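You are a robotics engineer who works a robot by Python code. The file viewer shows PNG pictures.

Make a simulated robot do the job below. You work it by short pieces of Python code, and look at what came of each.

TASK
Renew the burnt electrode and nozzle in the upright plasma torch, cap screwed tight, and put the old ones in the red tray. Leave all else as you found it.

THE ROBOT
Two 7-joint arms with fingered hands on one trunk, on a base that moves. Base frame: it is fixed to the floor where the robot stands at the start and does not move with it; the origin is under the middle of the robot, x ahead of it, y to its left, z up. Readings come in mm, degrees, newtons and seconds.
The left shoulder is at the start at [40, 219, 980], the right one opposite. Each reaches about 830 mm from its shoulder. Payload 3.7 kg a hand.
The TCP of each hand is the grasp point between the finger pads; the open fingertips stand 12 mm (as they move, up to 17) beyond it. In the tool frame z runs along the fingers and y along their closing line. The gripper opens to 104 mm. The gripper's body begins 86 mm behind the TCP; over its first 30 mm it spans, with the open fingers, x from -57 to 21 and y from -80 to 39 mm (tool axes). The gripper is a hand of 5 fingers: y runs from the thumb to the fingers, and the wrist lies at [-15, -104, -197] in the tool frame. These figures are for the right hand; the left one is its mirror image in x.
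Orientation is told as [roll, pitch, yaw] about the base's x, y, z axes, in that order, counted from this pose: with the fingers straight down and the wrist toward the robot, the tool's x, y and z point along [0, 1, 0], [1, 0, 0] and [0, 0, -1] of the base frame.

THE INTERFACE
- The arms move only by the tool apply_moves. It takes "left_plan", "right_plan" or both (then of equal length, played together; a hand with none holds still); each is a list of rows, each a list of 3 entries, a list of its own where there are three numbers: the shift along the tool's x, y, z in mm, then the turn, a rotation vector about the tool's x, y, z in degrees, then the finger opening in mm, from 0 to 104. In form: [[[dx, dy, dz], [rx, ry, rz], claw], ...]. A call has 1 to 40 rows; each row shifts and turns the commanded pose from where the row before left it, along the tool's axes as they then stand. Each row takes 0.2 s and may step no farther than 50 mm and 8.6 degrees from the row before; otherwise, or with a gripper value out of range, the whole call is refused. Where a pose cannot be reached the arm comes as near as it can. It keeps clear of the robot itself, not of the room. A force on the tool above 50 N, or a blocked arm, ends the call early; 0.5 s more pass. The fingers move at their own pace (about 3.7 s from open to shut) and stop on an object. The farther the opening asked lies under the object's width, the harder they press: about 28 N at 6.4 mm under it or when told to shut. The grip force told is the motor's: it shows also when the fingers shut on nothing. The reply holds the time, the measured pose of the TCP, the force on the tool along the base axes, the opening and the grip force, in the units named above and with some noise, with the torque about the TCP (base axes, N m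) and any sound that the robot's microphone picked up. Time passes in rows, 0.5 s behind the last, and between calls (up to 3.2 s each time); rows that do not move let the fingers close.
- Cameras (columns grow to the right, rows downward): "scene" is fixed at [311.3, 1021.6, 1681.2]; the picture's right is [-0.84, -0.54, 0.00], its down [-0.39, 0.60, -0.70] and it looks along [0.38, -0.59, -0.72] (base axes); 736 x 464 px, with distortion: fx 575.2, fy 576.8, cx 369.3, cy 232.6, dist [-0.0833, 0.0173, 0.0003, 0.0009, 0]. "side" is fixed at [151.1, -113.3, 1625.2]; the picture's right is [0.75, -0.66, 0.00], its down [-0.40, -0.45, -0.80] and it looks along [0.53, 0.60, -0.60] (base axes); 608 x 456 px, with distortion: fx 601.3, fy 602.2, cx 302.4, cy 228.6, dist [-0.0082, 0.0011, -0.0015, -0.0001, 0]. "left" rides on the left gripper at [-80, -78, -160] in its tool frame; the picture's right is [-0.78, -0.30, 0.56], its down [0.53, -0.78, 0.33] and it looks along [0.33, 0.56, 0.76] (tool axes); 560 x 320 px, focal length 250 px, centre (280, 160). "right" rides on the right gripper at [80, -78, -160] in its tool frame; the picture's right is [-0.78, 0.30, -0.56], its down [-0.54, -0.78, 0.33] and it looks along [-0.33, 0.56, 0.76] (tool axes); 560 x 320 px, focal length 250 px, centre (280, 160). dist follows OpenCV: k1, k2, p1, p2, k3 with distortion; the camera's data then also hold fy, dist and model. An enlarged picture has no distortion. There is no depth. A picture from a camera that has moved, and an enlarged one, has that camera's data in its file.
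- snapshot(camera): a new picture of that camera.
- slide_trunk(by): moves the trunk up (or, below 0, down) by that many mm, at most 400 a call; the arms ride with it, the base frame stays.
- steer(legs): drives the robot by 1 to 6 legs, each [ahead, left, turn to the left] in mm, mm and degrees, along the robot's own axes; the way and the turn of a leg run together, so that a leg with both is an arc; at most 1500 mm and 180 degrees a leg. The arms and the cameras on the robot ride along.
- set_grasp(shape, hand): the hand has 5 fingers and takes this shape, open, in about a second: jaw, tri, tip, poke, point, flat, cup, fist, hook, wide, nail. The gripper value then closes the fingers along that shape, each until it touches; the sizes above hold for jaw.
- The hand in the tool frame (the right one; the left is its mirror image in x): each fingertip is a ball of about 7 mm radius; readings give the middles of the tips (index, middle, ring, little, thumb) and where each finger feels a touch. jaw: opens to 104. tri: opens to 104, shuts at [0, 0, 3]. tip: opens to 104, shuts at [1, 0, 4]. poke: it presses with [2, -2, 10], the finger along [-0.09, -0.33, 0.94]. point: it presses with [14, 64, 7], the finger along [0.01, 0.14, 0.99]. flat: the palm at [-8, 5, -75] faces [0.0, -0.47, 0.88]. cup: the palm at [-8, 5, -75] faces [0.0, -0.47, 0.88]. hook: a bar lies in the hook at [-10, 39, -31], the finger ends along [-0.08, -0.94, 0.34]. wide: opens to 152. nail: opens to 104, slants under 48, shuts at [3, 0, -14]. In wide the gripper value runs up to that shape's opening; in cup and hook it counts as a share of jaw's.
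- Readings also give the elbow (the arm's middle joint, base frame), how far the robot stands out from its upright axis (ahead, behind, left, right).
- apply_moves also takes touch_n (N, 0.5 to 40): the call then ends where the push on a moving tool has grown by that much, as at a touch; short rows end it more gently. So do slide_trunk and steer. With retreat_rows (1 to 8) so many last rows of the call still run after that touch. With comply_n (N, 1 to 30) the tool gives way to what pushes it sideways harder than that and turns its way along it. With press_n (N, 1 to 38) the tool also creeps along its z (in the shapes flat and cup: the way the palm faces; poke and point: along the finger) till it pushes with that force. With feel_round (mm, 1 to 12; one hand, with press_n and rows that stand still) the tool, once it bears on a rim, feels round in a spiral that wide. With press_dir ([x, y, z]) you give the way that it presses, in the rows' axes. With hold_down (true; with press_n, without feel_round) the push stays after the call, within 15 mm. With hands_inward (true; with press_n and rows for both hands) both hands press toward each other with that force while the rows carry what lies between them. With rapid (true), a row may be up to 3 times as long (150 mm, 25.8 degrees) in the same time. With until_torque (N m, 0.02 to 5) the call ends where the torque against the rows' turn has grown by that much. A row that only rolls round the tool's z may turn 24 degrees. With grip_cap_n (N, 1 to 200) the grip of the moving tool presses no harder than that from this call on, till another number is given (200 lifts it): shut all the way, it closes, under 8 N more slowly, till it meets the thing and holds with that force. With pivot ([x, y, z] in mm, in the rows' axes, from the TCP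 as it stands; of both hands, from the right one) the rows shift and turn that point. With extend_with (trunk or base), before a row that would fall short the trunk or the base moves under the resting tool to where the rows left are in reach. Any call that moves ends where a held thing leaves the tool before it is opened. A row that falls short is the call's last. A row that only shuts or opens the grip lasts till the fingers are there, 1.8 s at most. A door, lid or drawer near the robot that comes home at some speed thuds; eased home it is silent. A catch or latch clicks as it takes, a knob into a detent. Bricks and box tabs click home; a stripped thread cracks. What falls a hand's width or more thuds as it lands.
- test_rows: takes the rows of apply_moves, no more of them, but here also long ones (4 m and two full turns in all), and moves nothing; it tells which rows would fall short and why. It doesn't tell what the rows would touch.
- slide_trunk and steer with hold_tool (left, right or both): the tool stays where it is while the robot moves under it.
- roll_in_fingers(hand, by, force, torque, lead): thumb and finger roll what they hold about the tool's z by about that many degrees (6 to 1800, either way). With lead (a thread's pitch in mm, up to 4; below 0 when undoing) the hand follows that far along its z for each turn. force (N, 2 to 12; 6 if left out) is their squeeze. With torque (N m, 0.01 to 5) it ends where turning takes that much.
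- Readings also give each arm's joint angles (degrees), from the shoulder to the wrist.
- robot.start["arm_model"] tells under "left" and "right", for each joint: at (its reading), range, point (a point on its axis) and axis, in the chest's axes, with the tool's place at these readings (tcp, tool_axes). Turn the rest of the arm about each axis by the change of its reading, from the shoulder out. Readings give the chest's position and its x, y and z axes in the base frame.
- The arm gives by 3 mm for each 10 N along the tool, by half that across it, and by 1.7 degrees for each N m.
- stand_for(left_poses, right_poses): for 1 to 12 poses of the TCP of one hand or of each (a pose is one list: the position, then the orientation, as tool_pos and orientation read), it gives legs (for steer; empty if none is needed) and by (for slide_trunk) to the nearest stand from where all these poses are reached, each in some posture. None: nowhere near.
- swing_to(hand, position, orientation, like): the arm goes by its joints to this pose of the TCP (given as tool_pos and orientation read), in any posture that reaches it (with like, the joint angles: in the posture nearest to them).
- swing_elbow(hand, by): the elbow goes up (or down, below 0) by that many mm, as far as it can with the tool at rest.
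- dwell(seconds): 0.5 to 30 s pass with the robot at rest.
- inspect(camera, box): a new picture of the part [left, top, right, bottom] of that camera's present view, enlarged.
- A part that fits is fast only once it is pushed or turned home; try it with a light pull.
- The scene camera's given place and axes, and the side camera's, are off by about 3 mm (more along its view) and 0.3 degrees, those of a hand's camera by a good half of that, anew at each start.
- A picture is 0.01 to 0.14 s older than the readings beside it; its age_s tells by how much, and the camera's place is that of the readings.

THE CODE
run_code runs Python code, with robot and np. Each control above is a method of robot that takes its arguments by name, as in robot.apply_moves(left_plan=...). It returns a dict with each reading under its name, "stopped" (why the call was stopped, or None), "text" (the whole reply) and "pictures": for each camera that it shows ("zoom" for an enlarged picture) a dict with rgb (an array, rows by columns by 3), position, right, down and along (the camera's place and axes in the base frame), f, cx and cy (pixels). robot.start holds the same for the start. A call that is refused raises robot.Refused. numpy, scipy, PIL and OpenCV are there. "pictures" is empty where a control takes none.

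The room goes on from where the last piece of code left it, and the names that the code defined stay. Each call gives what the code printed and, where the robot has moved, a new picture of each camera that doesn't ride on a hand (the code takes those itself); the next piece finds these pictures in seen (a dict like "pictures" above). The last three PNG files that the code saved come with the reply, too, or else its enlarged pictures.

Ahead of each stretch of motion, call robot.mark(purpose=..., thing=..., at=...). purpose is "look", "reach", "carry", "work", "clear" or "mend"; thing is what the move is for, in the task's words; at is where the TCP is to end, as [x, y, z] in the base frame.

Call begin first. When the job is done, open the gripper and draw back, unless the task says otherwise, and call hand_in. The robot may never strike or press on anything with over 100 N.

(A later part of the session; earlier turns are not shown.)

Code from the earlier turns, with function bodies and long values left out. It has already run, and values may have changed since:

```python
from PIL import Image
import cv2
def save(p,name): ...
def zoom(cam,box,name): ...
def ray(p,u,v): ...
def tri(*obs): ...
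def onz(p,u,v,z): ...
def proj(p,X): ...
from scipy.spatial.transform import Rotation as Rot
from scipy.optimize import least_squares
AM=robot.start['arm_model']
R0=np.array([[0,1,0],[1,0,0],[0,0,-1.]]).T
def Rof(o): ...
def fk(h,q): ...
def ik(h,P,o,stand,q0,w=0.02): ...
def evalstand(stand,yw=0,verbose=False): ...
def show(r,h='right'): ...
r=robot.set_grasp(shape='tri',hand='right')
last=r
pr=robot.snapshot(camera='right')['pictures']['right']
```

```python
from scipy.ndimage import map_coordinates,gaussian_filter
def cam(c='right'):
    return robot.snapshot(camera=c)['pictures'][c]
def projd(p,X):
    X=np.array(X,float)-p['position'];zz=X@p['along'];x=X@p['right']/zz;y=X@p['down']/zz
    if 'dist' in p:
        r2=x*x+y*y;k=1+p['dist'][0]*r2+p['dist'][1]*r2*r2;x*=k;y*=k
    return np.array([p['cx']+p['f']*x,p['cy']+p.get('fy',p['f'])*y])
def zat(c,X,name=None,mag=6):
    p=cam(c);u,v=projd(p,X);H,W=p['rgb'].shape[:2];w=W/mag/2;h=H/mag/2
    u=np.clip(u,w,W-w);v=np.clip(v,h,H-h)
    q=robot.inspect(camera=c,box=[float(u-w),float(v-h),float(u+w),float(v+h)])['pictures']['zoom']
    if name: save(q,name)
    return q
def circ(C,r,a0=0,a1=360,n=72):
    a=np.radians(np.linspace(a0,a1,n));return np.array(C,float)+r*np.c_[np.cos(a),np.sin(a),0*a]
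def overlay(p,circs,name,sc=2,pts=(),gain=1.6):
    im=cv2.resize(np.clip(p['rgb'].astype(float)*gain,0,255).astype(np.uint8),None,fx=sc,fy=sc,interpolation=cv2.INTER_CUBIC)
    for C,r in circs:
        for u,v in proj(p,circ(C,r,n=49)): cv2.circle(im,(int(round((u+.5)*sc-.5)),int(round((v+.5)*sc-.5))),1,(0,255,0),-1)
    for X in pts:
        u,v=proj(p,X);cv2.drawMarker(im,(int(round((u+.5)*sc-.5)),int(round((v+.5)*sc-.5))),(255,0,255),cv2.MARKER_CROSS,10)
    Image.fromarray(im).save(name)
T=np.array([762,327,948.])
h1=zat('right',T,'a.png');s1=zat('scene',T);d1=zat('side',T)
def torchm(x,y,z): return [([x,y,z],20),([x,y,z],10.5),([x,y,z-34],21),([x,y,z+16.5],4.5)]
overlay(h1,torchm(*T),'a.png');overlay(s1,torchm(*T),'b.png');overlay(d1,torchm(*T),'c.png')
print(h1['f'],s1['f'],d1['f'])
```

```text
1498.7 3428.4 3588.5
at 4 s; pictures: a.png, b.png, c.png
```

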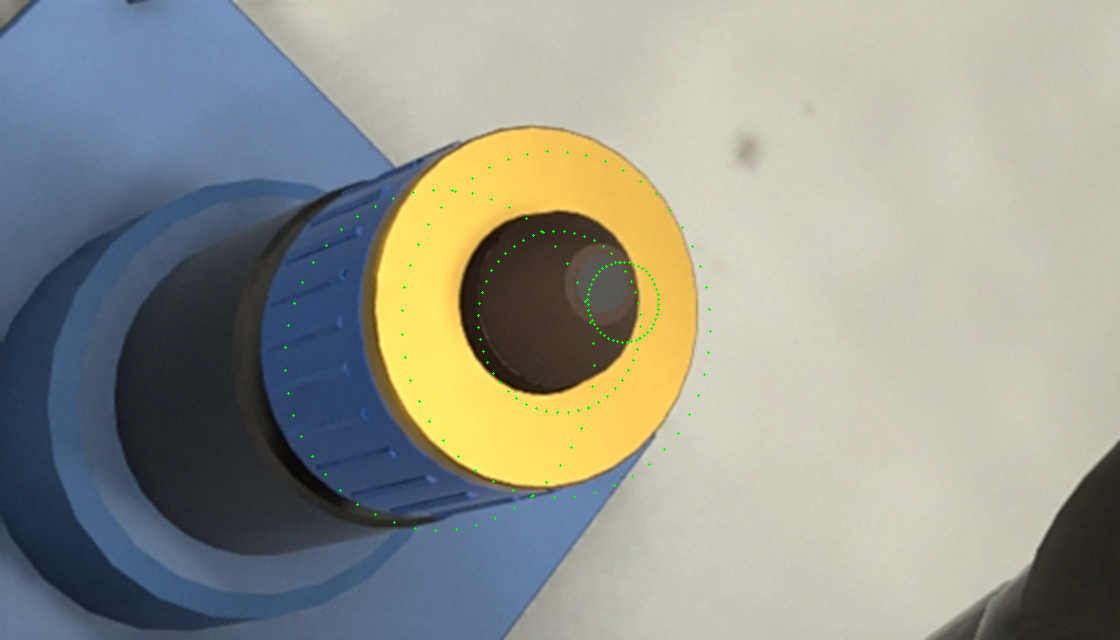

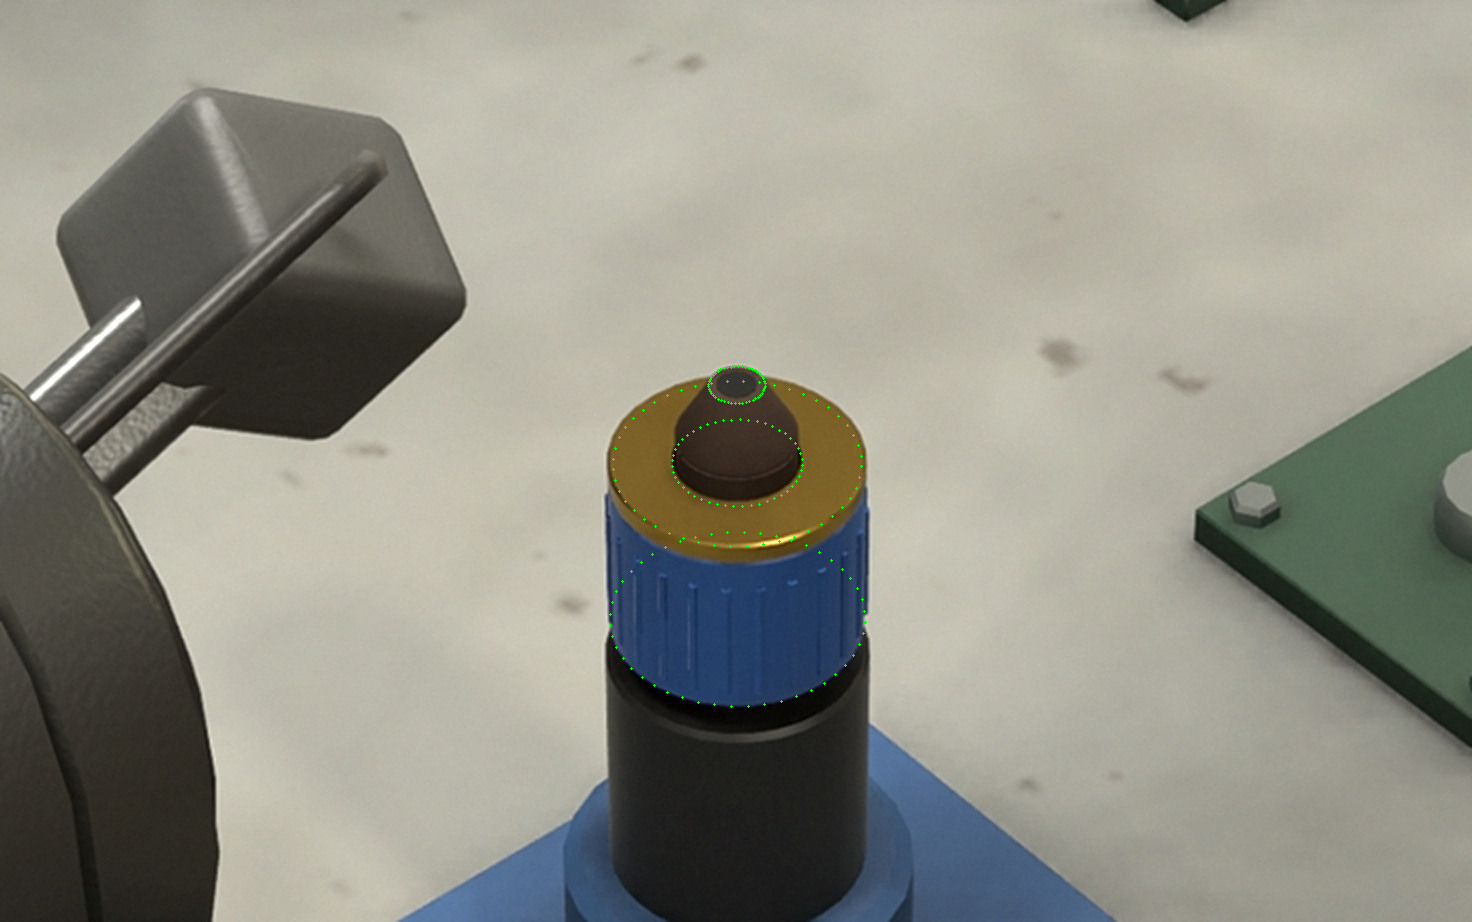

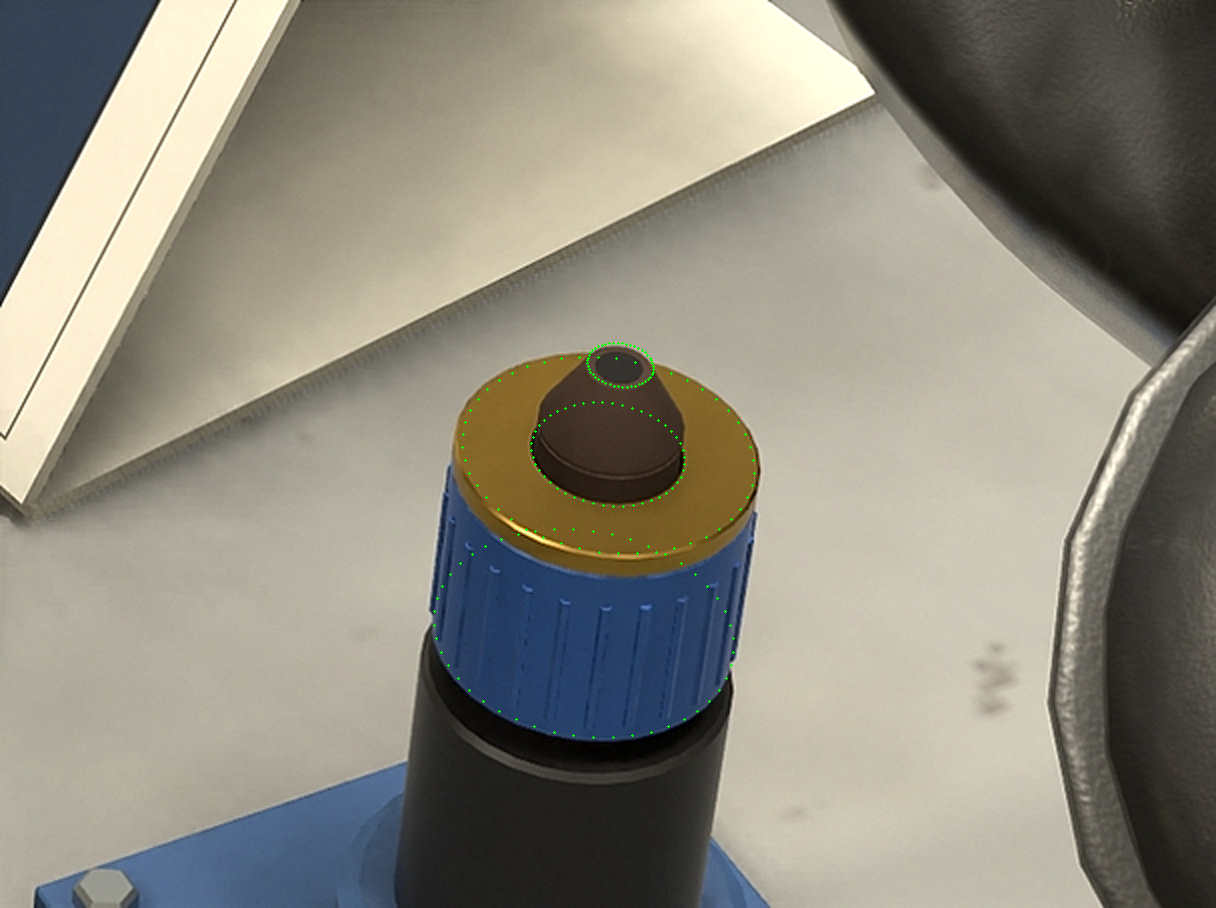

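```python
CP=np.array([80,-78,-160.])
ps=[cam('right') for i in range(8)]
print(np.array([p['position'] for p in ps]))
with np.printoptions(precision=4): print(np.array([p['along'] for p in ps]))
r=robot.snapshot(camera='right');print(r.keys(), r['text'])
print(onz(h1,600/2,284/2,964.5),onz(h1,534/2,306/2,948))
def rows_from(poses,claws,P0,Rs):
    rows=[];P,R=np.array(P0,float),Rs
    for (Pn,Rn),c in zip(poses,claws):
        rows.append([[float(a) for a in R.T@(Pn-P)],[float(a) for a in Rot.from_matrix(R.T@Rn).as_rotvec(degrees=True)],float(c)]);P,R=Pn,Rn
    return rows
P0=np.array(last['right_tool_pos']);Rs=Rof(last['right_orientation'])
for y0,y1 in [(-60,55),(-75,65),(-90,70)]:
    rows=rows_from([(np.array([762,329,933.]),Rof([0,0,y0])),(np.array([762,329,933.]),Rof([0,0,0])),(np.array([762,329,933.]),Rof([0,0,y1]))],[70]*3,P0,Rs)
    print(robot.test_rows(right_plan=rows)['text'])
```

```text
[[ 653.7  451.5 1280.9]
 [ 653.7  451.5 1280.9]
 [ 653.7  451.5 1280.9]
 [ 653.7  451.5 1280.9]
 [ 653.7  451.5 1280.9]
 [ 653.7  451.5 1280.9]
 [ 653.7  451.5 1280.9]
 [ 653.7  451.5 1280.9]]
[[ 0.5541 -0.3363 -0.7614]
 [ 0.5541 -0.3363 -0.7614]
 [ 0.5541 -0.3363 -0.7614]
 [ 0.5541 -0.3363 -0.7614]
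 [ 0.5541 -0.3363 -0.7614]
 [ 0.5541 -0.3363 -0.7614]
 [ 0.5541 -0.3363 -0.7614]
 [ 0.5541 -0.3363 -0.7614]]
dict_keys(['stopped', 'text', 'taken', 'pictures']) taken
[762.5 330.3 964.5] [762.  330.7 948. ]
every row is in reach
right fingertips at the last pose, as now bent (base frame): [[789.0, 380.0, 930.0], [803.0, 371.0, 929.0], [779.0, 308.0, 985.0], [786.0, 300.0, 988.0], [728.0, 279.0, 931.0]]
every row is in reach
right fingertips at the last pose, as now bent (base frame): [[779.0, 384.0, 930.0], [795.0, 377.0, 929.0], [782.0, 311.0, 985.0], [791.0, 304.0, 988.0], [737.0, 274.0, 931.0]]
right hand would fall short: row 3 (row 3: joint 7 at its end (1 is at the shoulder); short by 1.0 mm and 6.0 degrees; another posture of the arm reaches the last pose; with extend_with the robot looks for a place from which the rows are in reach)
right fingertips at the last pose, as now bent (base frame): [[774.0, 385.0, 930.0], [791.0, 380.0, 929.0], [783.0, 313.0, 985.0], [793.0, 307.0, 988.0], [742.0, 272.0, 931.0]]
at 4 s; pictures: scene, side
```

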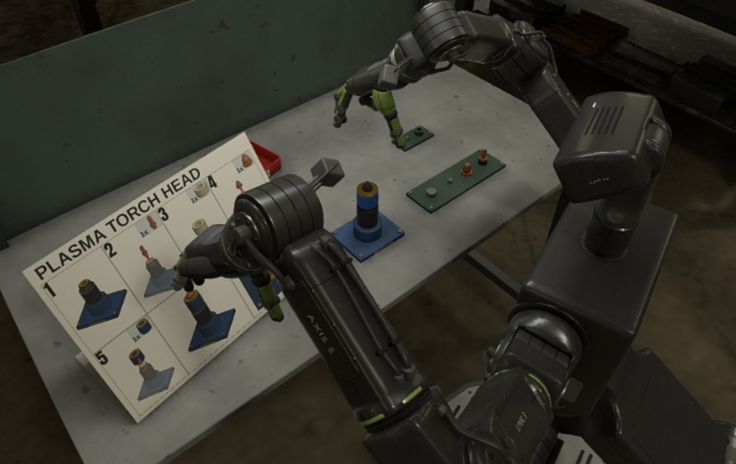

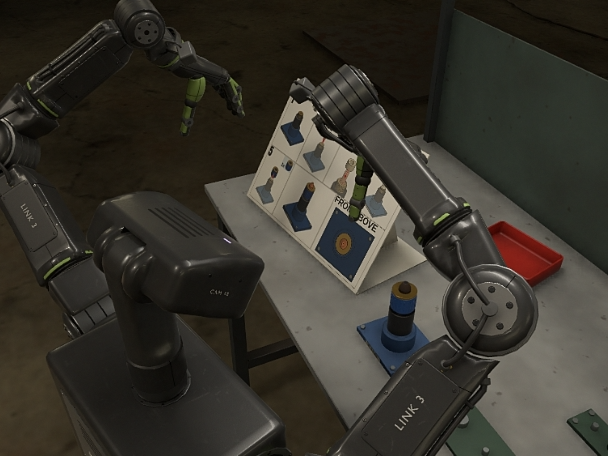

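```python
from scipy.interpolate import PchipInterpolator,CubicSpline
from scipy.spatial.transform import Slerp
_al=np.array([-0.33,0.56,0.76])
p=cam();Rcam=np.c_[p['right'],p['down'],p['along']]
Rm=Rot.from_matrix(Rof([-0.05,0.05,-0.1]).T@Rcam).as_matrix()   # camera axes in tool frame (refined later)
def pose():
    p=cam();Rc=Rot.from_matrix(np.c_[p['right'],p['down'],p['along']]).as_matrix()
    R=Rc@Rm.T;return p['position']-R@CP,R
def oof(R): return Rot.from_matrix(R@R0.T).as_euler('xyz',degrees=True)
LOG=[]
def do(rows,**kw):
    global last
    r=robot.apply_moves(right_plan=rows,**kw);last=r
    P,R=pose();LOG.append((r['right_tool_pos'],r['right_orientation'],P,R))
    skip=('left_','trunk','robot x','stands','chest','right_elbow','right_shape')
    print(' | '.join(l.replace('right_','') for l in r['text'].split('\n') if not l.startswith(skip)))
    with np.printoptions(precision=2): print('   pose',P,oof(R),'stopped',r['stopped'])
    return r
def path(ways,o=None,claw=0,claw0=None,vmax=40,wmax=7.5,rnd=25,ofrac=(0,1),nmin=3):
    """smooth rows from the present pose through rounded way points"""
    P0,Rs=pose();Re=Rs if o is None else Rof(o)
    W=[P0]+[np.array(w,float) for w in ways];pts=[W[0]]
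    for i in range(1,len(W)-1):
        a,b,c=W[i-1],W[i],W[i+1];la,lc=np.linalg.norm(a-b),np.linalg.norm(c-b)
        pa=b+(a-b)/la*min(rnd,la*0.5);pc=b+(c-b)/lc*min(rnd,lc*0.5)
        for t in np.linspace(0,1,12): pts.append((1-t)**2*pa+2*t*(1-t)*b+t*t*pc)
    pts.append(W[-1]);pts=np.array(pts);s=np.r_[0,np.cumsum(np.linalg.norm(np.diff(pts,axis=0),axis=1)+1e-9)]
    rv=Rot.from_matrix(Rs.T@Re).as_rotvec();ang=np.degrees(np.linalg.norm(rv))
    for n in range(nmin,41):
        w=np.minimum(np.minimum(np.arange(1,n+1),np.arange(n,0,-1)),3.)-0.3;u=np.cumsum(w)/w.sum()
        uo=np.clip((u-ofrac[0])/(ofrac[1]-ofrac[0]),0,1)
        if np.max(w)/w.sum()*s[-1]<=vmax and np.max(np.diff(np.r_[0,uo]))*ang<=wmax: break
    poses=[(np.array([np.interp(a*s[-1],s,pts[:,k]) for k in range(3)]),Rs@Rot.from_rotvec(rv*b).as_matrix()) for a,b in zip(u,uo)]
    return rows_from(poses,[claw]*n,P0,Rs)
def still(c,n=1): return [[[0,0,0],[0,0,0],c] for _ in range(n)]
robot.mark(purpose='reach',thing='cap of the plasma torch',at=[762,329,934])
r=do(path([[762,329,972]],[0,0,-78],claw=62))
h2=zat('right',[762,329,948],mag=4);overlay(h2,torchm(762,329,948),'a.png')
save(cam(),'b.png')
```

```text
time: 7.9 | tool_pos: [761.2, 328.8, 972.2] | orientation: [0.1, -0.1, -77.7] | wrist_force: [0.8, -0.2, -0.1] | torque: [0.0, 0.03, -0.02] | finger_gap: 62.3 | grip_force: 0.1 | fingertips: [[9.2, 37.3, 3.7], [-8.7, 38.6, 4.1], [-24.6, -6.9, -55.6], [-37.0, -7.7, -61.6], [-0.1, -39.3, 3.4]] | joint angles: [130.1, -4.1, -109.6, 71.1, -68.2, 115.0, -40.4] | right joints allow a turn about the tool's z of: [20.0, -140.0]
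   pose [762.54 329.34 973.84] [  0.13  -0.02 -77.75] stopped None
at 8 s; pictures: scene, side, a.png, b.png
```

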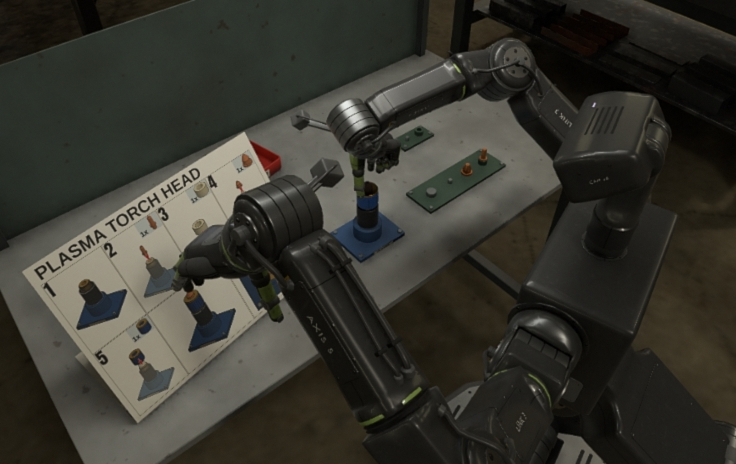

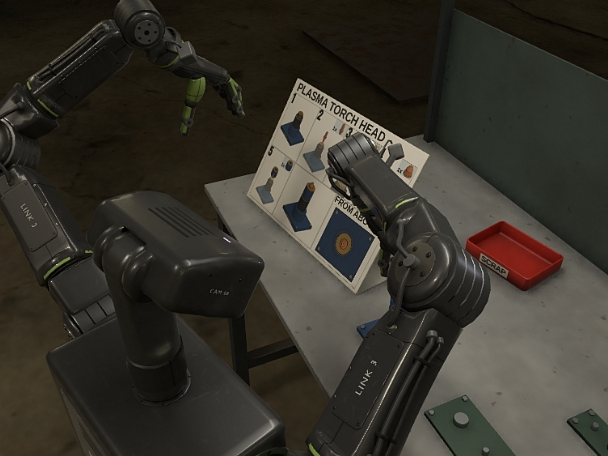

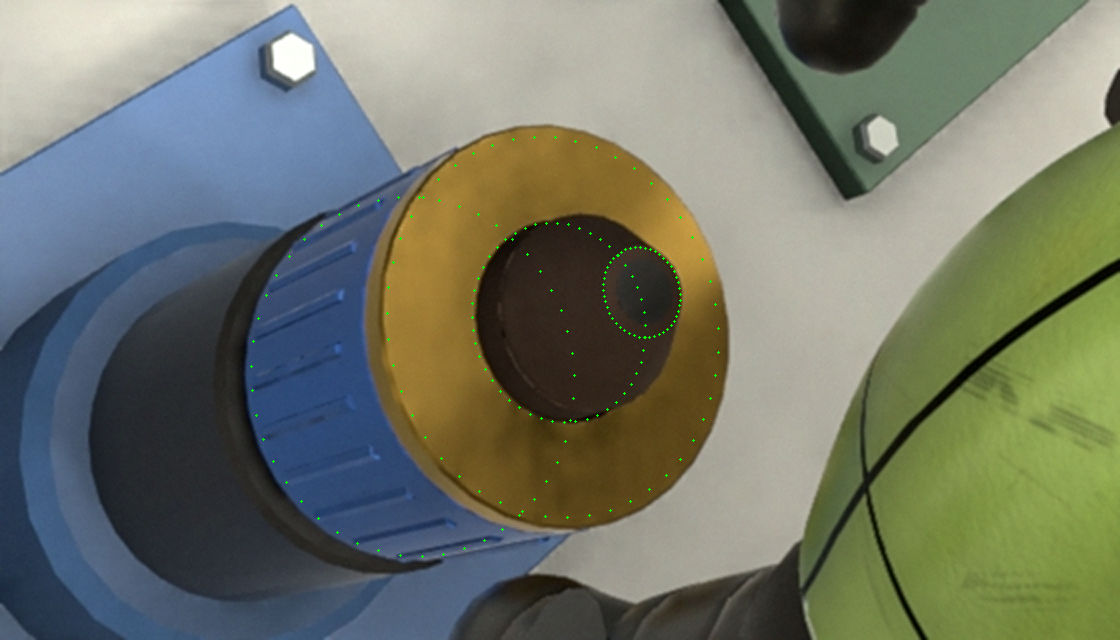

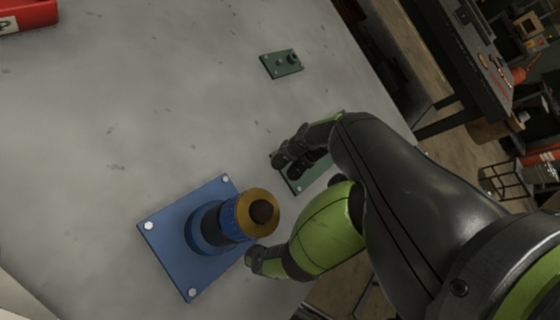

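```python
rows=path([[762,329,935]],[0,0,-78],claw=54,vmax=16)+still(30)
r=do(rows)
h3=zat('right',[762,329,935],'a.png',mag=3);s3=zat('scene',[762,329,945],'b.png')
```

```text
time: 10.2 | tool_pos: [762.7, 329.8, 935.3] | orientation: [0.0, -0.1, -78.1] | wrist_force: [-1.0, 1.4, 0.3] | torque: [-0.04, 0.03, 0.0] | finger_gap: 30.1 | grip_force: 14.6 | fingertips: [[8.6, 22.0, 4.2], [-8.8, 22.5, 3.5], [-24.4, -6.5, -60.7], [-36.3, -6.4, -67.4], [-1.5, -26.1, 2.9]] | touch: [[6.3, 18.3, 3.6], [-7.7, 16.2, 2.4], -, -, [-0.1, -21.9, 3.0]] | joint angles: [124.2, -2.7, -106.7, 75.0, -72.5, 114.9, -35.1] | right joints allow a turn about the tool's z of: [40.0, -140.0]
   pose [761.9  328.78 935.78] [  0.04  -0.09 -78.13] stopped None
at 10 s; pictures: scene, side, a.png, b.png
```

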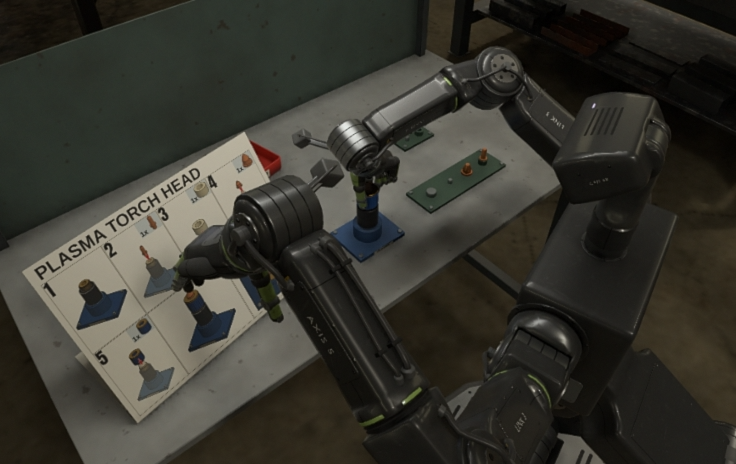

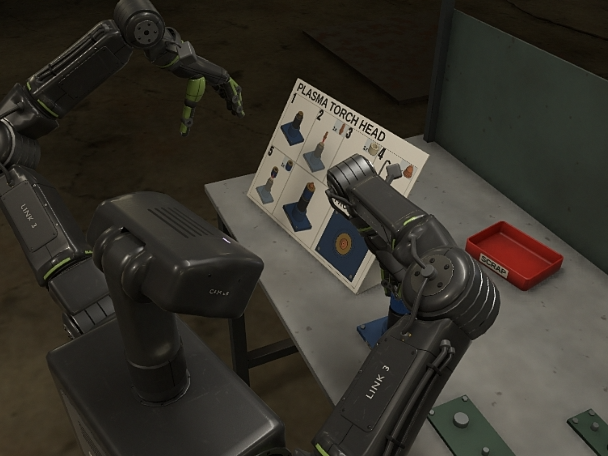

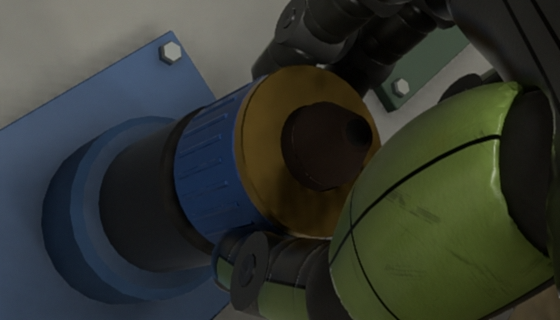

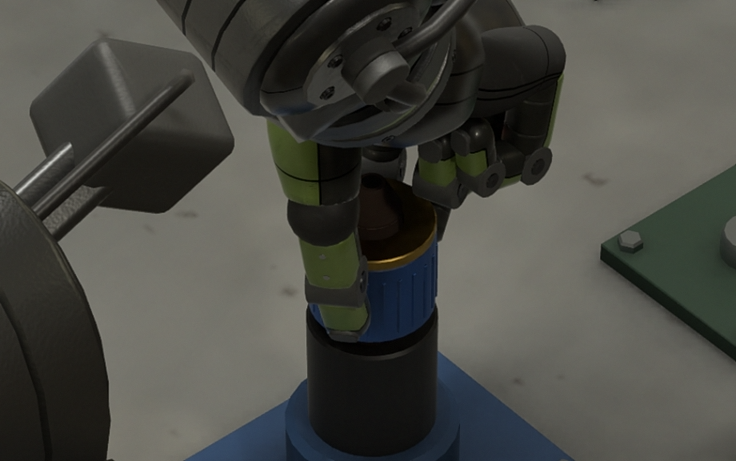

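```python
def turn(deg,claw,dz=0,wmax=20,ramp=3):
    """deg>0: anticlockwise seen from above; dz>0: up"""
    for n in range(1,41):
        w=np.minimum(np.minimum(np.arange(1,n+1),np.arange(n,0,-1)),float(ramp))-0.3
        if w.max()/w.sum()*abs(deg)<=wmax: break
    w=w/w.sum();return [[[0,0,float(-dz*a)],[0,0,float(-deg*a)],claw] for a in w]
robot.mark(purpose='work',thing='cap of the plasma torch',at=[762,329,936])
r=do(still(22)+turn(134,22,dz=0.7,wmax=15))
h3=zat('right',[762,329,935],'a.png',mag=3);s3=zat('scene',[762,329,945],'b.png')
```

```text
time: 13.3 | tool_pos: [763.4, 330.4, 935.6] | orientation: [-0.2, -0.4, 55.9] | wrist_force: [3.1, 5.8, 0.1] | torque: [0.09, -0.09, -0.03] | finger_gap: 27.9 | grip_force: 26.1 | fingertips: [[8.9, 23.2, 3.7], [-8.6, 22.3, 3.6], [-25.0, -4.7, -65.5], [-37.1, -5.4, -71.1], [-0.3, -24.0, 3.0]] | touch: [[7.9, 19.4, 3.9], [-8.0, 18.4, 4.4], -, -, [1.5, -20.6, 2.7]] | joint angles: [111.2, 33.2, -88.2, 102.5, -80.1, 62.8, -163.1] | right joints allow a turn about the tool's z of: [170.0, 0.0]
   pose [764.06 329.04 935.79] [-0.16 -0.49 56.01] stopped None
at 13 s; pictures: scene, side, a.png, b.png
```

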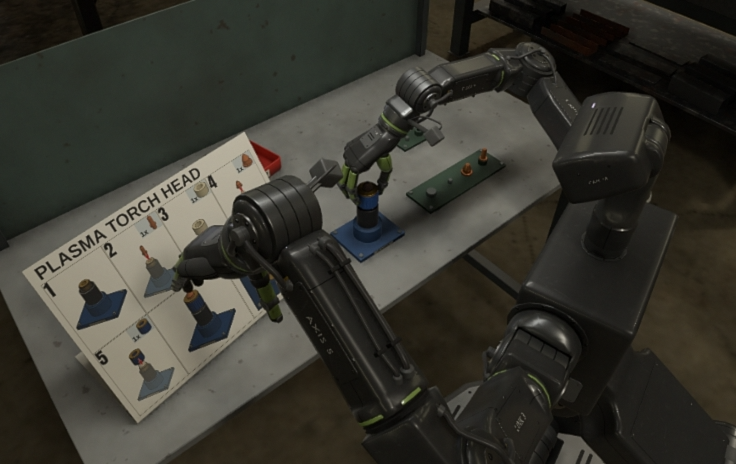

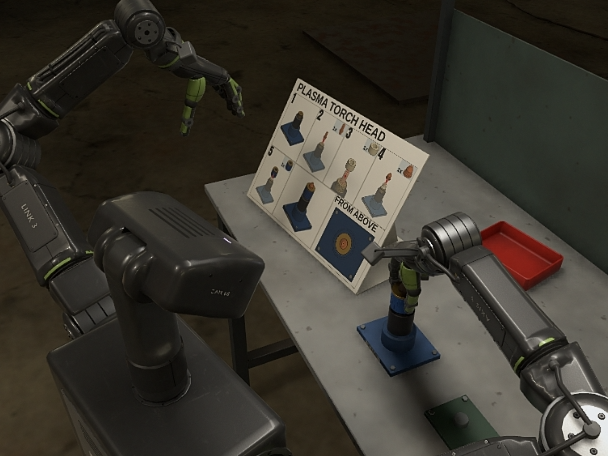

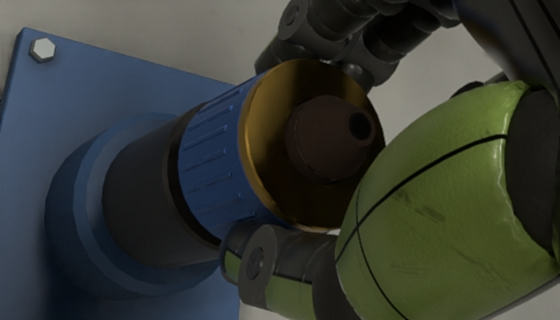

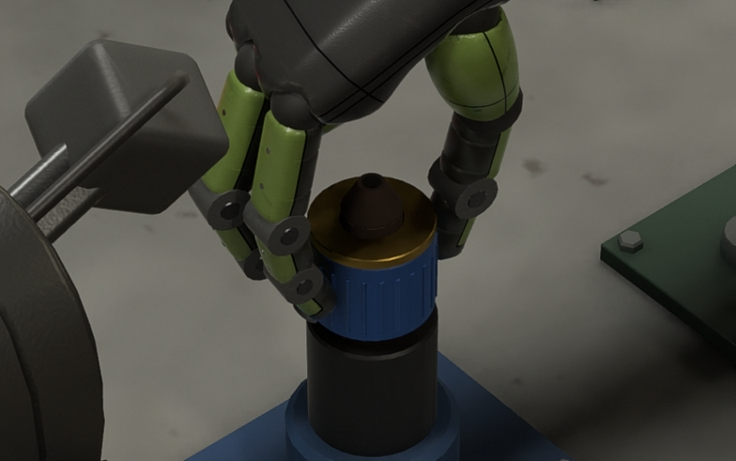

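```python
TS=np.array([762,327.])  # torch axis as the fixed cameras see it
def capbottom(p,ang0=-15,ang1=15):
    d=p['position'][:2]-TS;a0=np.arctan2(d[1],d[0]);zs=np.arange(905,935,0.05);pr=[]
    im=p['rgb'].astype(float);b=im[...,2]-im[...,0]
    for a in np.radians(np.linspace(ang0,ang1,21))+a0:
        X=np.c_[np.full_like(zs,TS[0]+21*np.cos(a)),np.full_like(zs,TS[1]+21*np.sin(a)),zs];uv=proj(p,X)
        pr.append(map_coordinates(b,[uv[:,1],uv[:,0]],order=1))
    pr=np.mean(pr,0);hi=np.median(pr[-120:]);lo=np.median(pr[:60]);return round(float(zs[np.argmax(pr>(hi+lo)/2)]),2)
print(capbottom(s1),capbottom(s3),capbottom(d1))
d3=zat('side',[762,329,945],'a.png');print(capbottom(d3,-50,-30),capbottom(d1,-50,-30))
for l in LOG: print(np.array(l[0])-l[2])
```

```text
914.05 914.7 913.3
913.5 913.1
[-1.3 -0.5 -1.6]
[ 0.8  1.  -0.5]
[-0.7  1.4 -0.2]
at 13 s; pictures: a.png
```

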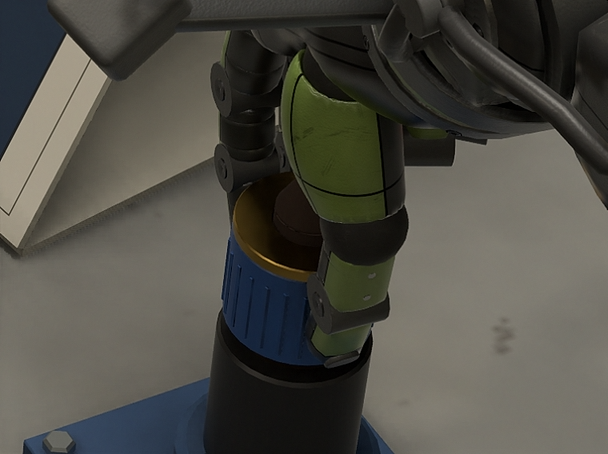

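```python
CMD=[np.array([762.7,329.0,935.9]),Rof([0,0,56])]
def meas():
    P,R=pose();return (P+np.array(last['right_tool_pos']))/2,Rof((oof(R)+np.array(last['right_orientation']))/2)
_do=do
def do(rows,**kw):
    r=_do(rows,**kw)
    if r['stopped'] or any(k in kw for k in('press_n','comply_n')):
        CMD[0],CMD[1]=meas()
    else:
        for d,w,c in rows:
            CMD[0]=CMD[0]+CMD[1]@np.array(d,float);CMD[1]=CMD[1]@Rot.from_rotvec(w,degrees=True).as_matrix()
    with np.printoptions(precision=2): print('   cmd',CMD[0],oof(CMD[1]),'meas-cmd',meas()[0]-CMD[0])
    return r
def path(ways,o=None,claw=0,vmax=40,wmax=7.5,rnd=25,ofrac=(0,1),nmin=3,start=None):
    P0,Rs=start or CMD;Re=Rs if o is None else Rof(o)
    W=[P0]+[np.array(w,float) for w in ways];pts=[W[0]]
    for i in range(1,len(W)-1):
        a,b,c=W[i-1],W[i],W[i+1];la,lc=np.linalg.norm(a-b),np.linalg.norm(c-b)
        rr=rnd[i-1] if isinstance(rnd,(list,tuple)) else rnd
        pa=b+(a-b)/la*min(rr,la*0.5);pc=b+(c-b)/lc*min(rr,lc*0.5)
        for t in np.linspace(0,1,12): pts.append((1-t)**2*pa+2*t*(1-t)*b+t*t*pc)
    pts.append(W[-1]);pts=np.array(pts);s=np.r_[0,np.cumsum(np.linalg.norm(np.diff(pts,axis=0),axis=1)+1e-9)]
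    rv=Rot.from_matrix(Rs.T@Re).as_rotvec();ang=np.degrees(np.linalg.norm(rv))
    for n in range(nmin,41):
        w=np.minimum(np.minimum(np.arange(1,n+1),np.arange(n,0,-1)),3.)-0.3;u=np.cumsum(w)/w.sum()
        uo=np.clip((u-ofrac[0])/(ofrac[1]-ofrac[0]),0,1)
        if np.max(w)/w.sum()*s[-1]<=vmax and np.max(np.diff(np.r_[0,uo]))*ang<=wmax: break
    poses=[(np.array([np.interp(a*s[-1],s,pts[:,k]) for k in range(3)]),Rs@Rot.from_rotvec(rv*b).as_matrix()) for a,b in zip(u,uo)]
    return rows_from(poses,[claw]*n,P0,Rs)
def after(rows,start=None):
    P,R=start or CMD
    for d,w,c in rows: P=P+R@np.array(d,float);R=R@Rot.from_rotvec(w,degrees=True).as_matrix()
    return [P,R]
def shift(d,c,start=None):
    R=(start or CMD)[1];return [[[float(a) for a in R.T@np.array(d,float)],[0,0,0],c]]
rows=still(40);rows+=turn(-132,40,dz=0,wmax=22,ramp=2)
rows+=shift([0,1.5,0],36,after(rows))+still(23)+turn(132,23,dz=2.0,wmax=18,ramp=2)
r=do(rows)
s3=zat('scene',[762,329,945],'b.png');print(capbottom(s3))
```

```text
time: 19.2 | tool_pos: [763.1, 329.8, 935.4] | orientation: [-0.1, -0.2, 55.8] | wrist_force: [2.5, 3.4, -1.0] | torque: [0.03, -0.09, -0.08] | finger_gap: 29.2 | grip_force: 27.3 | fingertips: [[9.8, 23.4, 3.8], [-9.1, 22.8, 3.7], [-25.2, -5.2, -65.3], [-37.1, -5.4, -71.1], [0.5, -25.7, 3.5]] | touch: [[7.9, 19.5, 3.2], [-7.1, 18.8, 4.0], -, -, [0.0, -20.0, 2.4]] | joint angles: [112.9, 32.9, -90.2, 102.4, -78.9, 61.7, -163.1] | right joints allow a turn about the tool's z of: [170.0, 0.0]
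   pose [763.18 330.38 936.6 ] [-0.17 -0.26 55.91] stopped None
   cmd [762.7 330.5 937.9] [ 0.  0. 56.] meas-cmd [ 0.44 -0.41 -1.9 ]
915.3
at 19 s; pictures: scene, side, b.png
```

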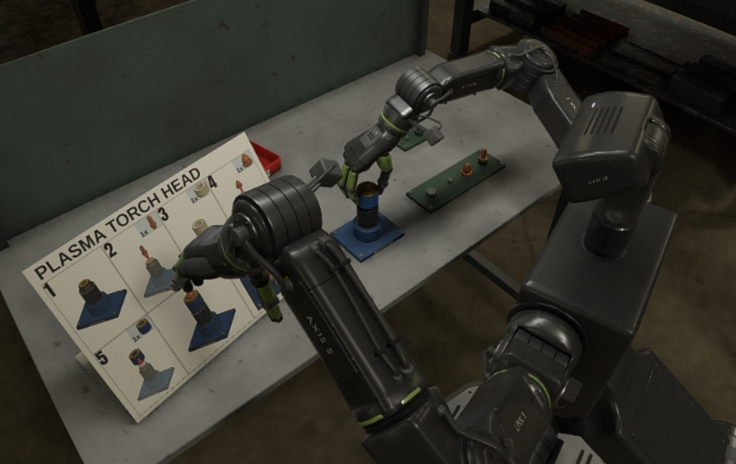

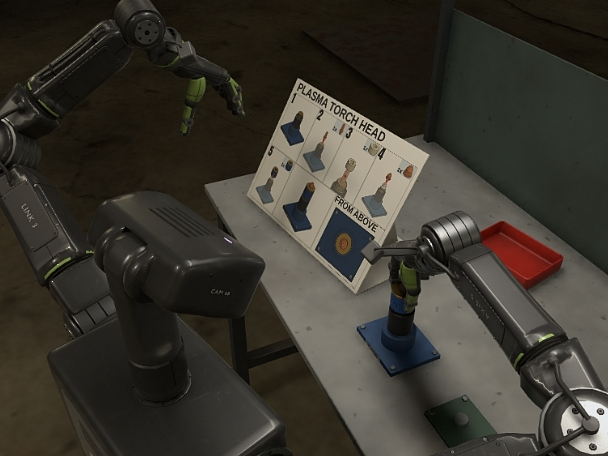

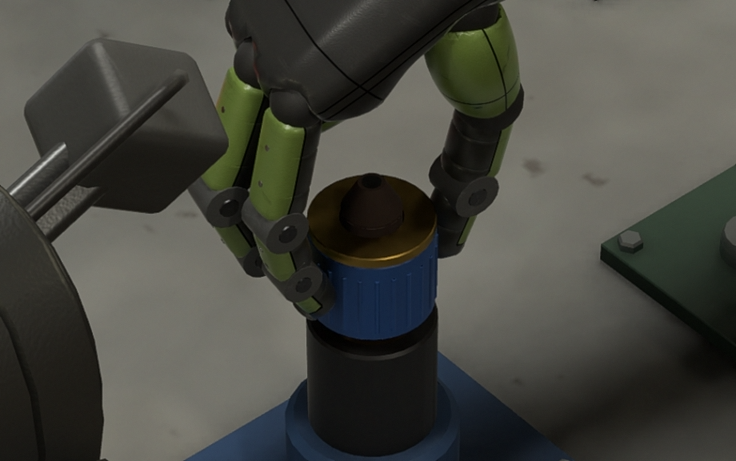

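```python
total=134+132;cb=915.3
def stroke(dxy=(0,0),down=-1.0,up=3.0):
    rows=still(40)+turn(-132,40,dz=down,wmax=22,ramp=2)
    rows[-1][0]=[float(a) for a in np.array(rows[-1][0])+after(rows[:-1])[1].T@np.array([*dxy,0.])]
    rows+=still(23)+turn(132,23,dz=up,wmax=18,ramp=2)
    return do(rows)
for k in range(2):
    r=stroke((0.7,0.7) if k==0 else (0,0),down=-0.8 if k==0 else -2.4);total+=132
    s3=zat('scene',[762,329,945],'b.png');c=capbottom(s3);print(total,c)
    free=c-cb>1.1;cb=c
    if free or r['stopped']: break
```

```text
time: 25.3 | tool_pos: [762.9, 329.8, 937.4] | orientation: [0.0, -0.2, 56.0] | wrist_force: [1.7, 2.3, -4.4] | torque: [0.07, -0.03, 0.01] | finger_gap: 28.2 | grip_force: 24.3 | fingertips: [[8.3, 23.2, 3.6], [-9.1, 22.3, 3.6], [-24.3, -3.1, -65.1], [-37.1, -5.4, -71.1], [0.1, -25.9, 3.9]] | touch: [[9.0, 19.2, 3.6], [-8.0, 18.1, 3.6], -, -, [-0.3, -21.0, 3.1]] | joint angles: [112.6, 32.8, -89.6, 102.2, -79.0, 62.1, -163.1] | right joints allow a turn about the tool's z of: [170.0, 0.0]
   pose [762.95 330.31 938.05] [ 0.04 -0.23 55.84] stopped None
   cmd [763.4 331.2 940.1] [ 0.  0. 56.] meas-cmd [-0.47 -1.15 -2.38]
398 915.85
time: 31.6 | tool_pos: [762.1, 330.7, 938.3] | orientation: [0.0, 0.1, 56.0] | wrist_force: [0.0, 1.2, 0.5] | torque: [0.06, 0.03, -0.06] | finger_gap: 29.4 | grip_force: 28.3 | fingertips: [[8.9, 22.1, 3.6], [-7.6, 23.6, 3.8], [-24.3, -5.4, -64.9], [-37.1, -5.4, -71.1], [0.9, -24.9, 3.0]] | touch: [[7.6, 18.6, 4.5], [-7.7, 19.2, 4.1], -, -, [1.1, -20.9, 2.5]] | joint angles: [111.0, 32.6, -87.6, 102.0, -79.9, 63.7, -163.0] | right joints allow a turn about the tool's z of: [170.0, 0.0]
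   pose [761.76 331.26 938.87] [ 0.04 -0.02 56.07] stopped None
   cmd [763.4 331.2 940.7] [ 0.  0. 56.] meas-cmd [-1.47 -0.22 -2.11]
530 916.45
at 32 s; pictures: scene, side, b.png
```

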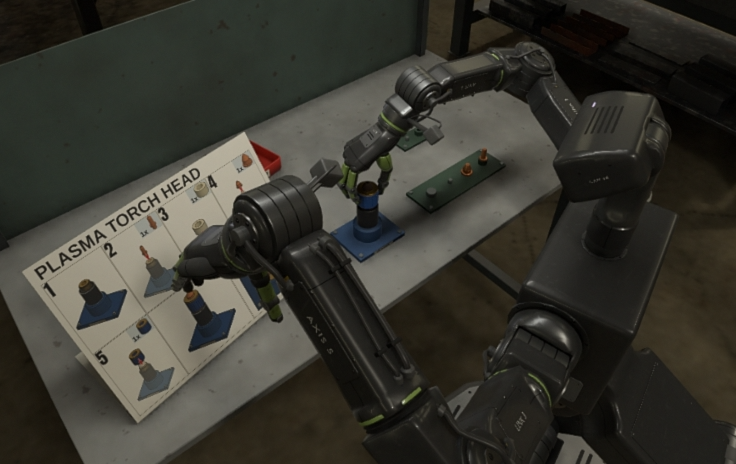

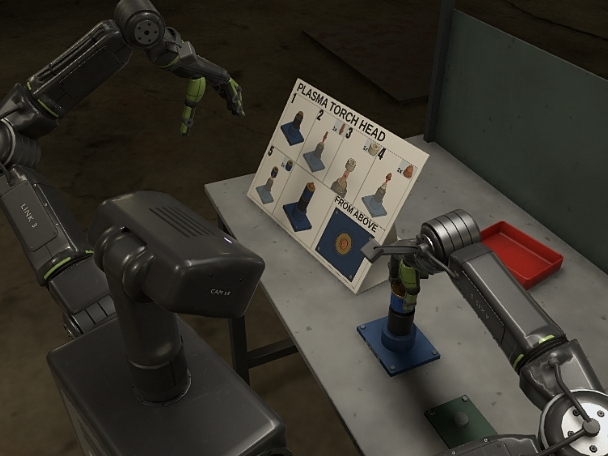

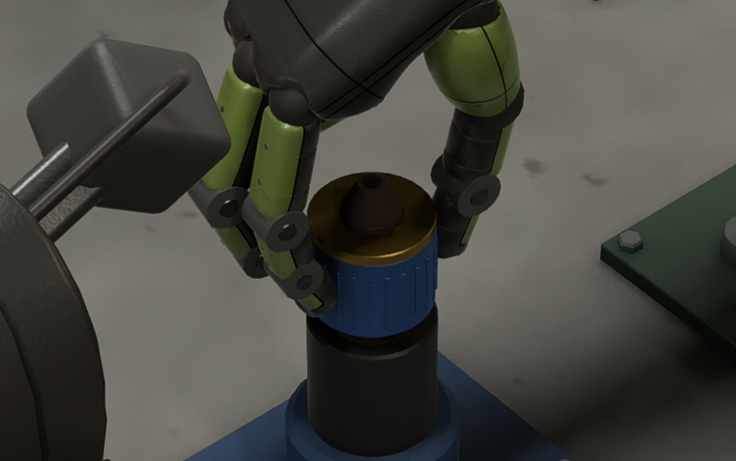

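```python
robot.mark(purpose='carry',thing='cap of the plasma torch',at=[763,331,1000])
r=do([[[0,0,-d],[0,0,0],23] for d in (1.5,2,3,4,5,5)],touch_n=7)
s3=zat('scene',[762,329,955],'b.png');h3=zat('right',[762,329,950],'a.png',mag=3)
```

```text
time: 33.0 | tool_pos: [762.0, 330.5, 938.3] | orientation: [0.0, 0.0, 55.8] | wrist_force: [-1.9, 2.8, -0.7] | torque: [0.06, -0.03, -0.05] | finger_gap: 28.8 | grip_force: 27.7 | fingertips: [[8.9, 22.1, 3.6], [-7.6, 23.6, 3.8], [-25.1, -4.1, -65.7], [-37.1, -5.4, -71.1], [0.9, -24.9, 3.0]] | touch: [[8.8, 18.6, 3.3], [-7.9, 18.9, 3.9], -, -, [0.0, -21.1, 2.9]] | joint angles: [110.9, 32.6, -87.5, 102.0, -80.1, 63.8, -162.8] | right joints allow a turn about the tool's z of: [170.0, 0.0] | stopped in row 4 (right hand): the force on the tool changed by as much as was asked; the commanded pose now lies on the row's line, as far along as the tool got
   pose [761.62 331.07 938.92] [ 0.08 -0.03 55.92] stopped stopped in row 4 (right hand): the force on the tool changed by as much as was asked; the commanded pose now lies on the row's line, as far along as the tool got
   cmd [761.81 330.78 938.61] [ 0.04 -0.01 55.86] meas-cmd [0. 0. 0.]
at 33 s; pictures: scene, side, b.png, a.png
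```

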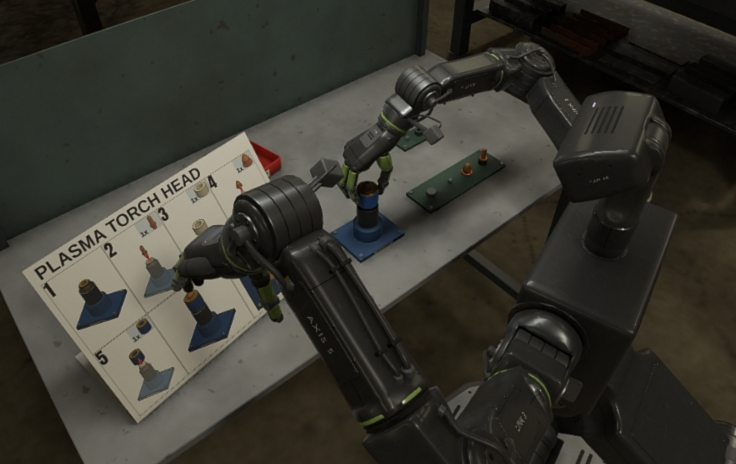

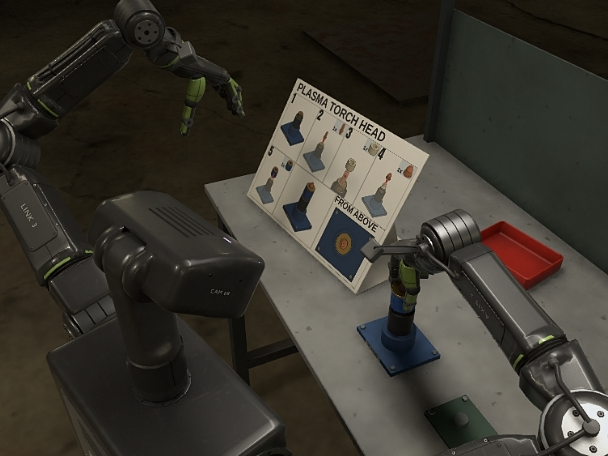

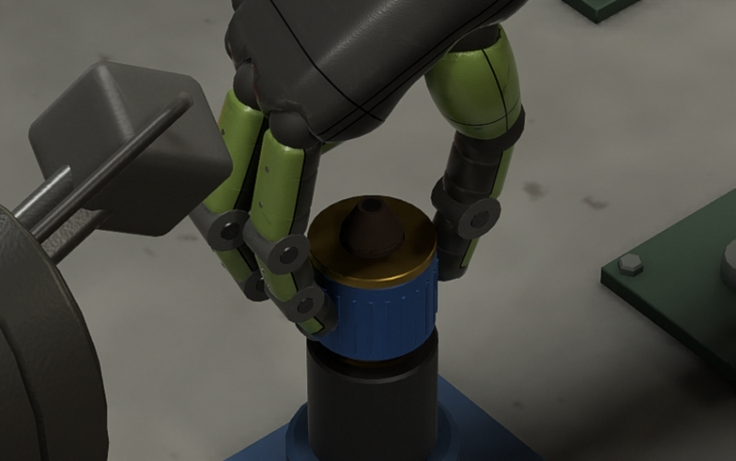

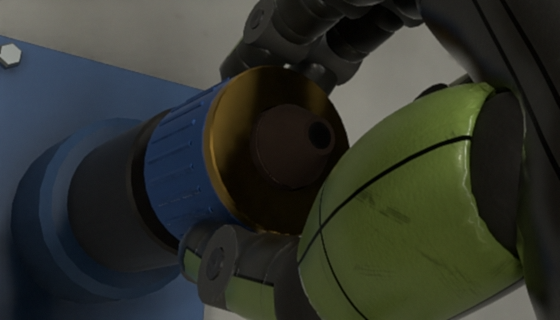

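```python
CMD[0]=np.array([763.4,331.2,938.6]);CMD[1]=Rof([0,0,56])
robot.mark(purpose='work',thing='cap of the plasma torch',at=[763,331,942])
for k in range(4):
    r=stroke((-0.3,0) if k==0 else (0,0),down=-0.6 if k==0 else -4.0,up=4.6);total+=132
    s3=zat('scene',[762,329,945],'b.png');c=capbottom(s3);print(total,c)
    free=c-cb>1.0 or c-cb<0.3;cb=c
    if free or r['stopped']: break
```

```text
time: 38.6 | tool_pos: [762.2, 329.3, 941.1] | orientation: [-0.2, 0.3, 56.0] | wrist_force: [-0.2, 4.2, -4.8] | torque: [-0.03, -0.04, -0.03] | finger_gap: 30.5 | grip_force: 28.4 | fingertips: [[8.8, 23.6, 4.0], [-9.1, 23.4, 3.2], [-25.0, -5.2, -65.6], [-37.1, -5.4, -71.1], [1.7, -23.8, 2.5]] | touch: [[7.9, 21.2, 3.6], [-6.8, 20.4, 3.7], -, -, [0.9, -18.7, 3.1]] | joint angles: [111.7, 32.7, -88.1, 102.1, -79.6, 63.7, -163.0] | right joints allow a turn about the tool's z of: [170.0, 0.0]
   pose [762.82 331.26 938.94] [-0.15  0.13 55.93] stopped None
   cmd [763.1 331.2 942.6] [ 0.  0. 56.] meas-cmd [-0.59 -0.92 -2.58]
662 917.1
time: 44.9 | tool_pos: [763.2, 331.1, 940.9] | orientation: [-0.1, 0.1, 56.1] | wrist_force: [-0.6, 4.8, -7.8] | torque: [0.05, 0.0, -0.02] | finger_gap: 28.8 | grip_force: 25.3 | fingertips: [[9.0, 22.6, 3.9], [-9.1, 23.4, 3.2], [-25.0, -4.0, -66.1], [-37.0, -6.3, -69.5], [0.8, -24.7, 3.0]] | touch: [[8.4, 18.7, 3.3], [-7.5, 19.0, 3.8], -, -, [-1.3, -21.1, 3.5]] | joint angles: [111.2, 32.6, -87.5, 102.0, -79.7, 64.0, -163.1] | right joints allow a turn about the tool's z of: [160.0, 0.0]
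   pose [763.45 331.16 941.17] [-0.08  0.1  56.05] stopped None
   cmd [763.1 331.2 943.2] [ 0.  0. 56.] meas-cmd [ 0.22 -0.07 -2.16]
794 917.7
time: 51.6 | tool_pos: [763.1, 330.6, 941.3] | orientation: [-0.1, 0.0, 55.9] | wrist_force: [-0.6, 3.0, -2.8] | torque: [0.04, -0.02, -0.02] | finger_gap: 29.4 | grip_force: 27.5 | fingertips: [[10.0, 23.7, 4.4], [-9.1, 23.4, 3.2], [-25.7, -4.7, -66.5], [-37.0, -4.8, -70.1], [0.3, -24.3, 3.4]] | touch: [[7.0, 20.8, 4.1], [-6.4, 19.8, 3.4], -, -, [-0.2, -19.5, 2.9]] | joint angles: [112.8, 32.7, -89.5, 102.1, -78.7, 62.6, -163.1] | right joints allow a turn about the tool's z of: [170.0, 0.0]
   pose [761.77 331.38 940.96] [-0.02 -0.02 55.87] stopped None
   cmd [763.1 331.2 943.8] [ 0.  0. 56.] meas-cmd [-0.67 -0.21 -2.67]
926 918.35
time: 57.1 | tool_pos: [762.9, 330.3, 942.0] | orientation: [0.0, -0.1, 55.9] | wrist_force: [-1.6, 2.0, -4.1] | torque: [0.0, 0.01, -0.02] | finger_gap: 29.8 | grip_force: 28.0 | fingertips: [[9.5, 23.7, 4.0], [-9.1, 23.4, 3.2], [-25.7, -5.3, -65.2], [-37.2, -6.3, -70.9], [1.5, -25.8, 3.2]] | touch: [[8.3, 20.1, 4.3], [-7.8, 19.4, 4.2], -, -, [2.3, -20.7, 3.3]] | joint angles: [111.1, 32.7, -87.3, 101.9, -79.7, 64.1, -163.1] | right joints allow a turn about the tool's z of: [160.0, 0.0]
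   pose [763.44 330.04 942.27] [ 0.07  0.1  55.95] stopped None
   cmd [763.1 331.2 944.4] [ 0.  0. 56.] meas-cmd [ 0.07 -1.03 -2.27]
1058 918.95
at 57 s; pictures: scene, side, b.png
```

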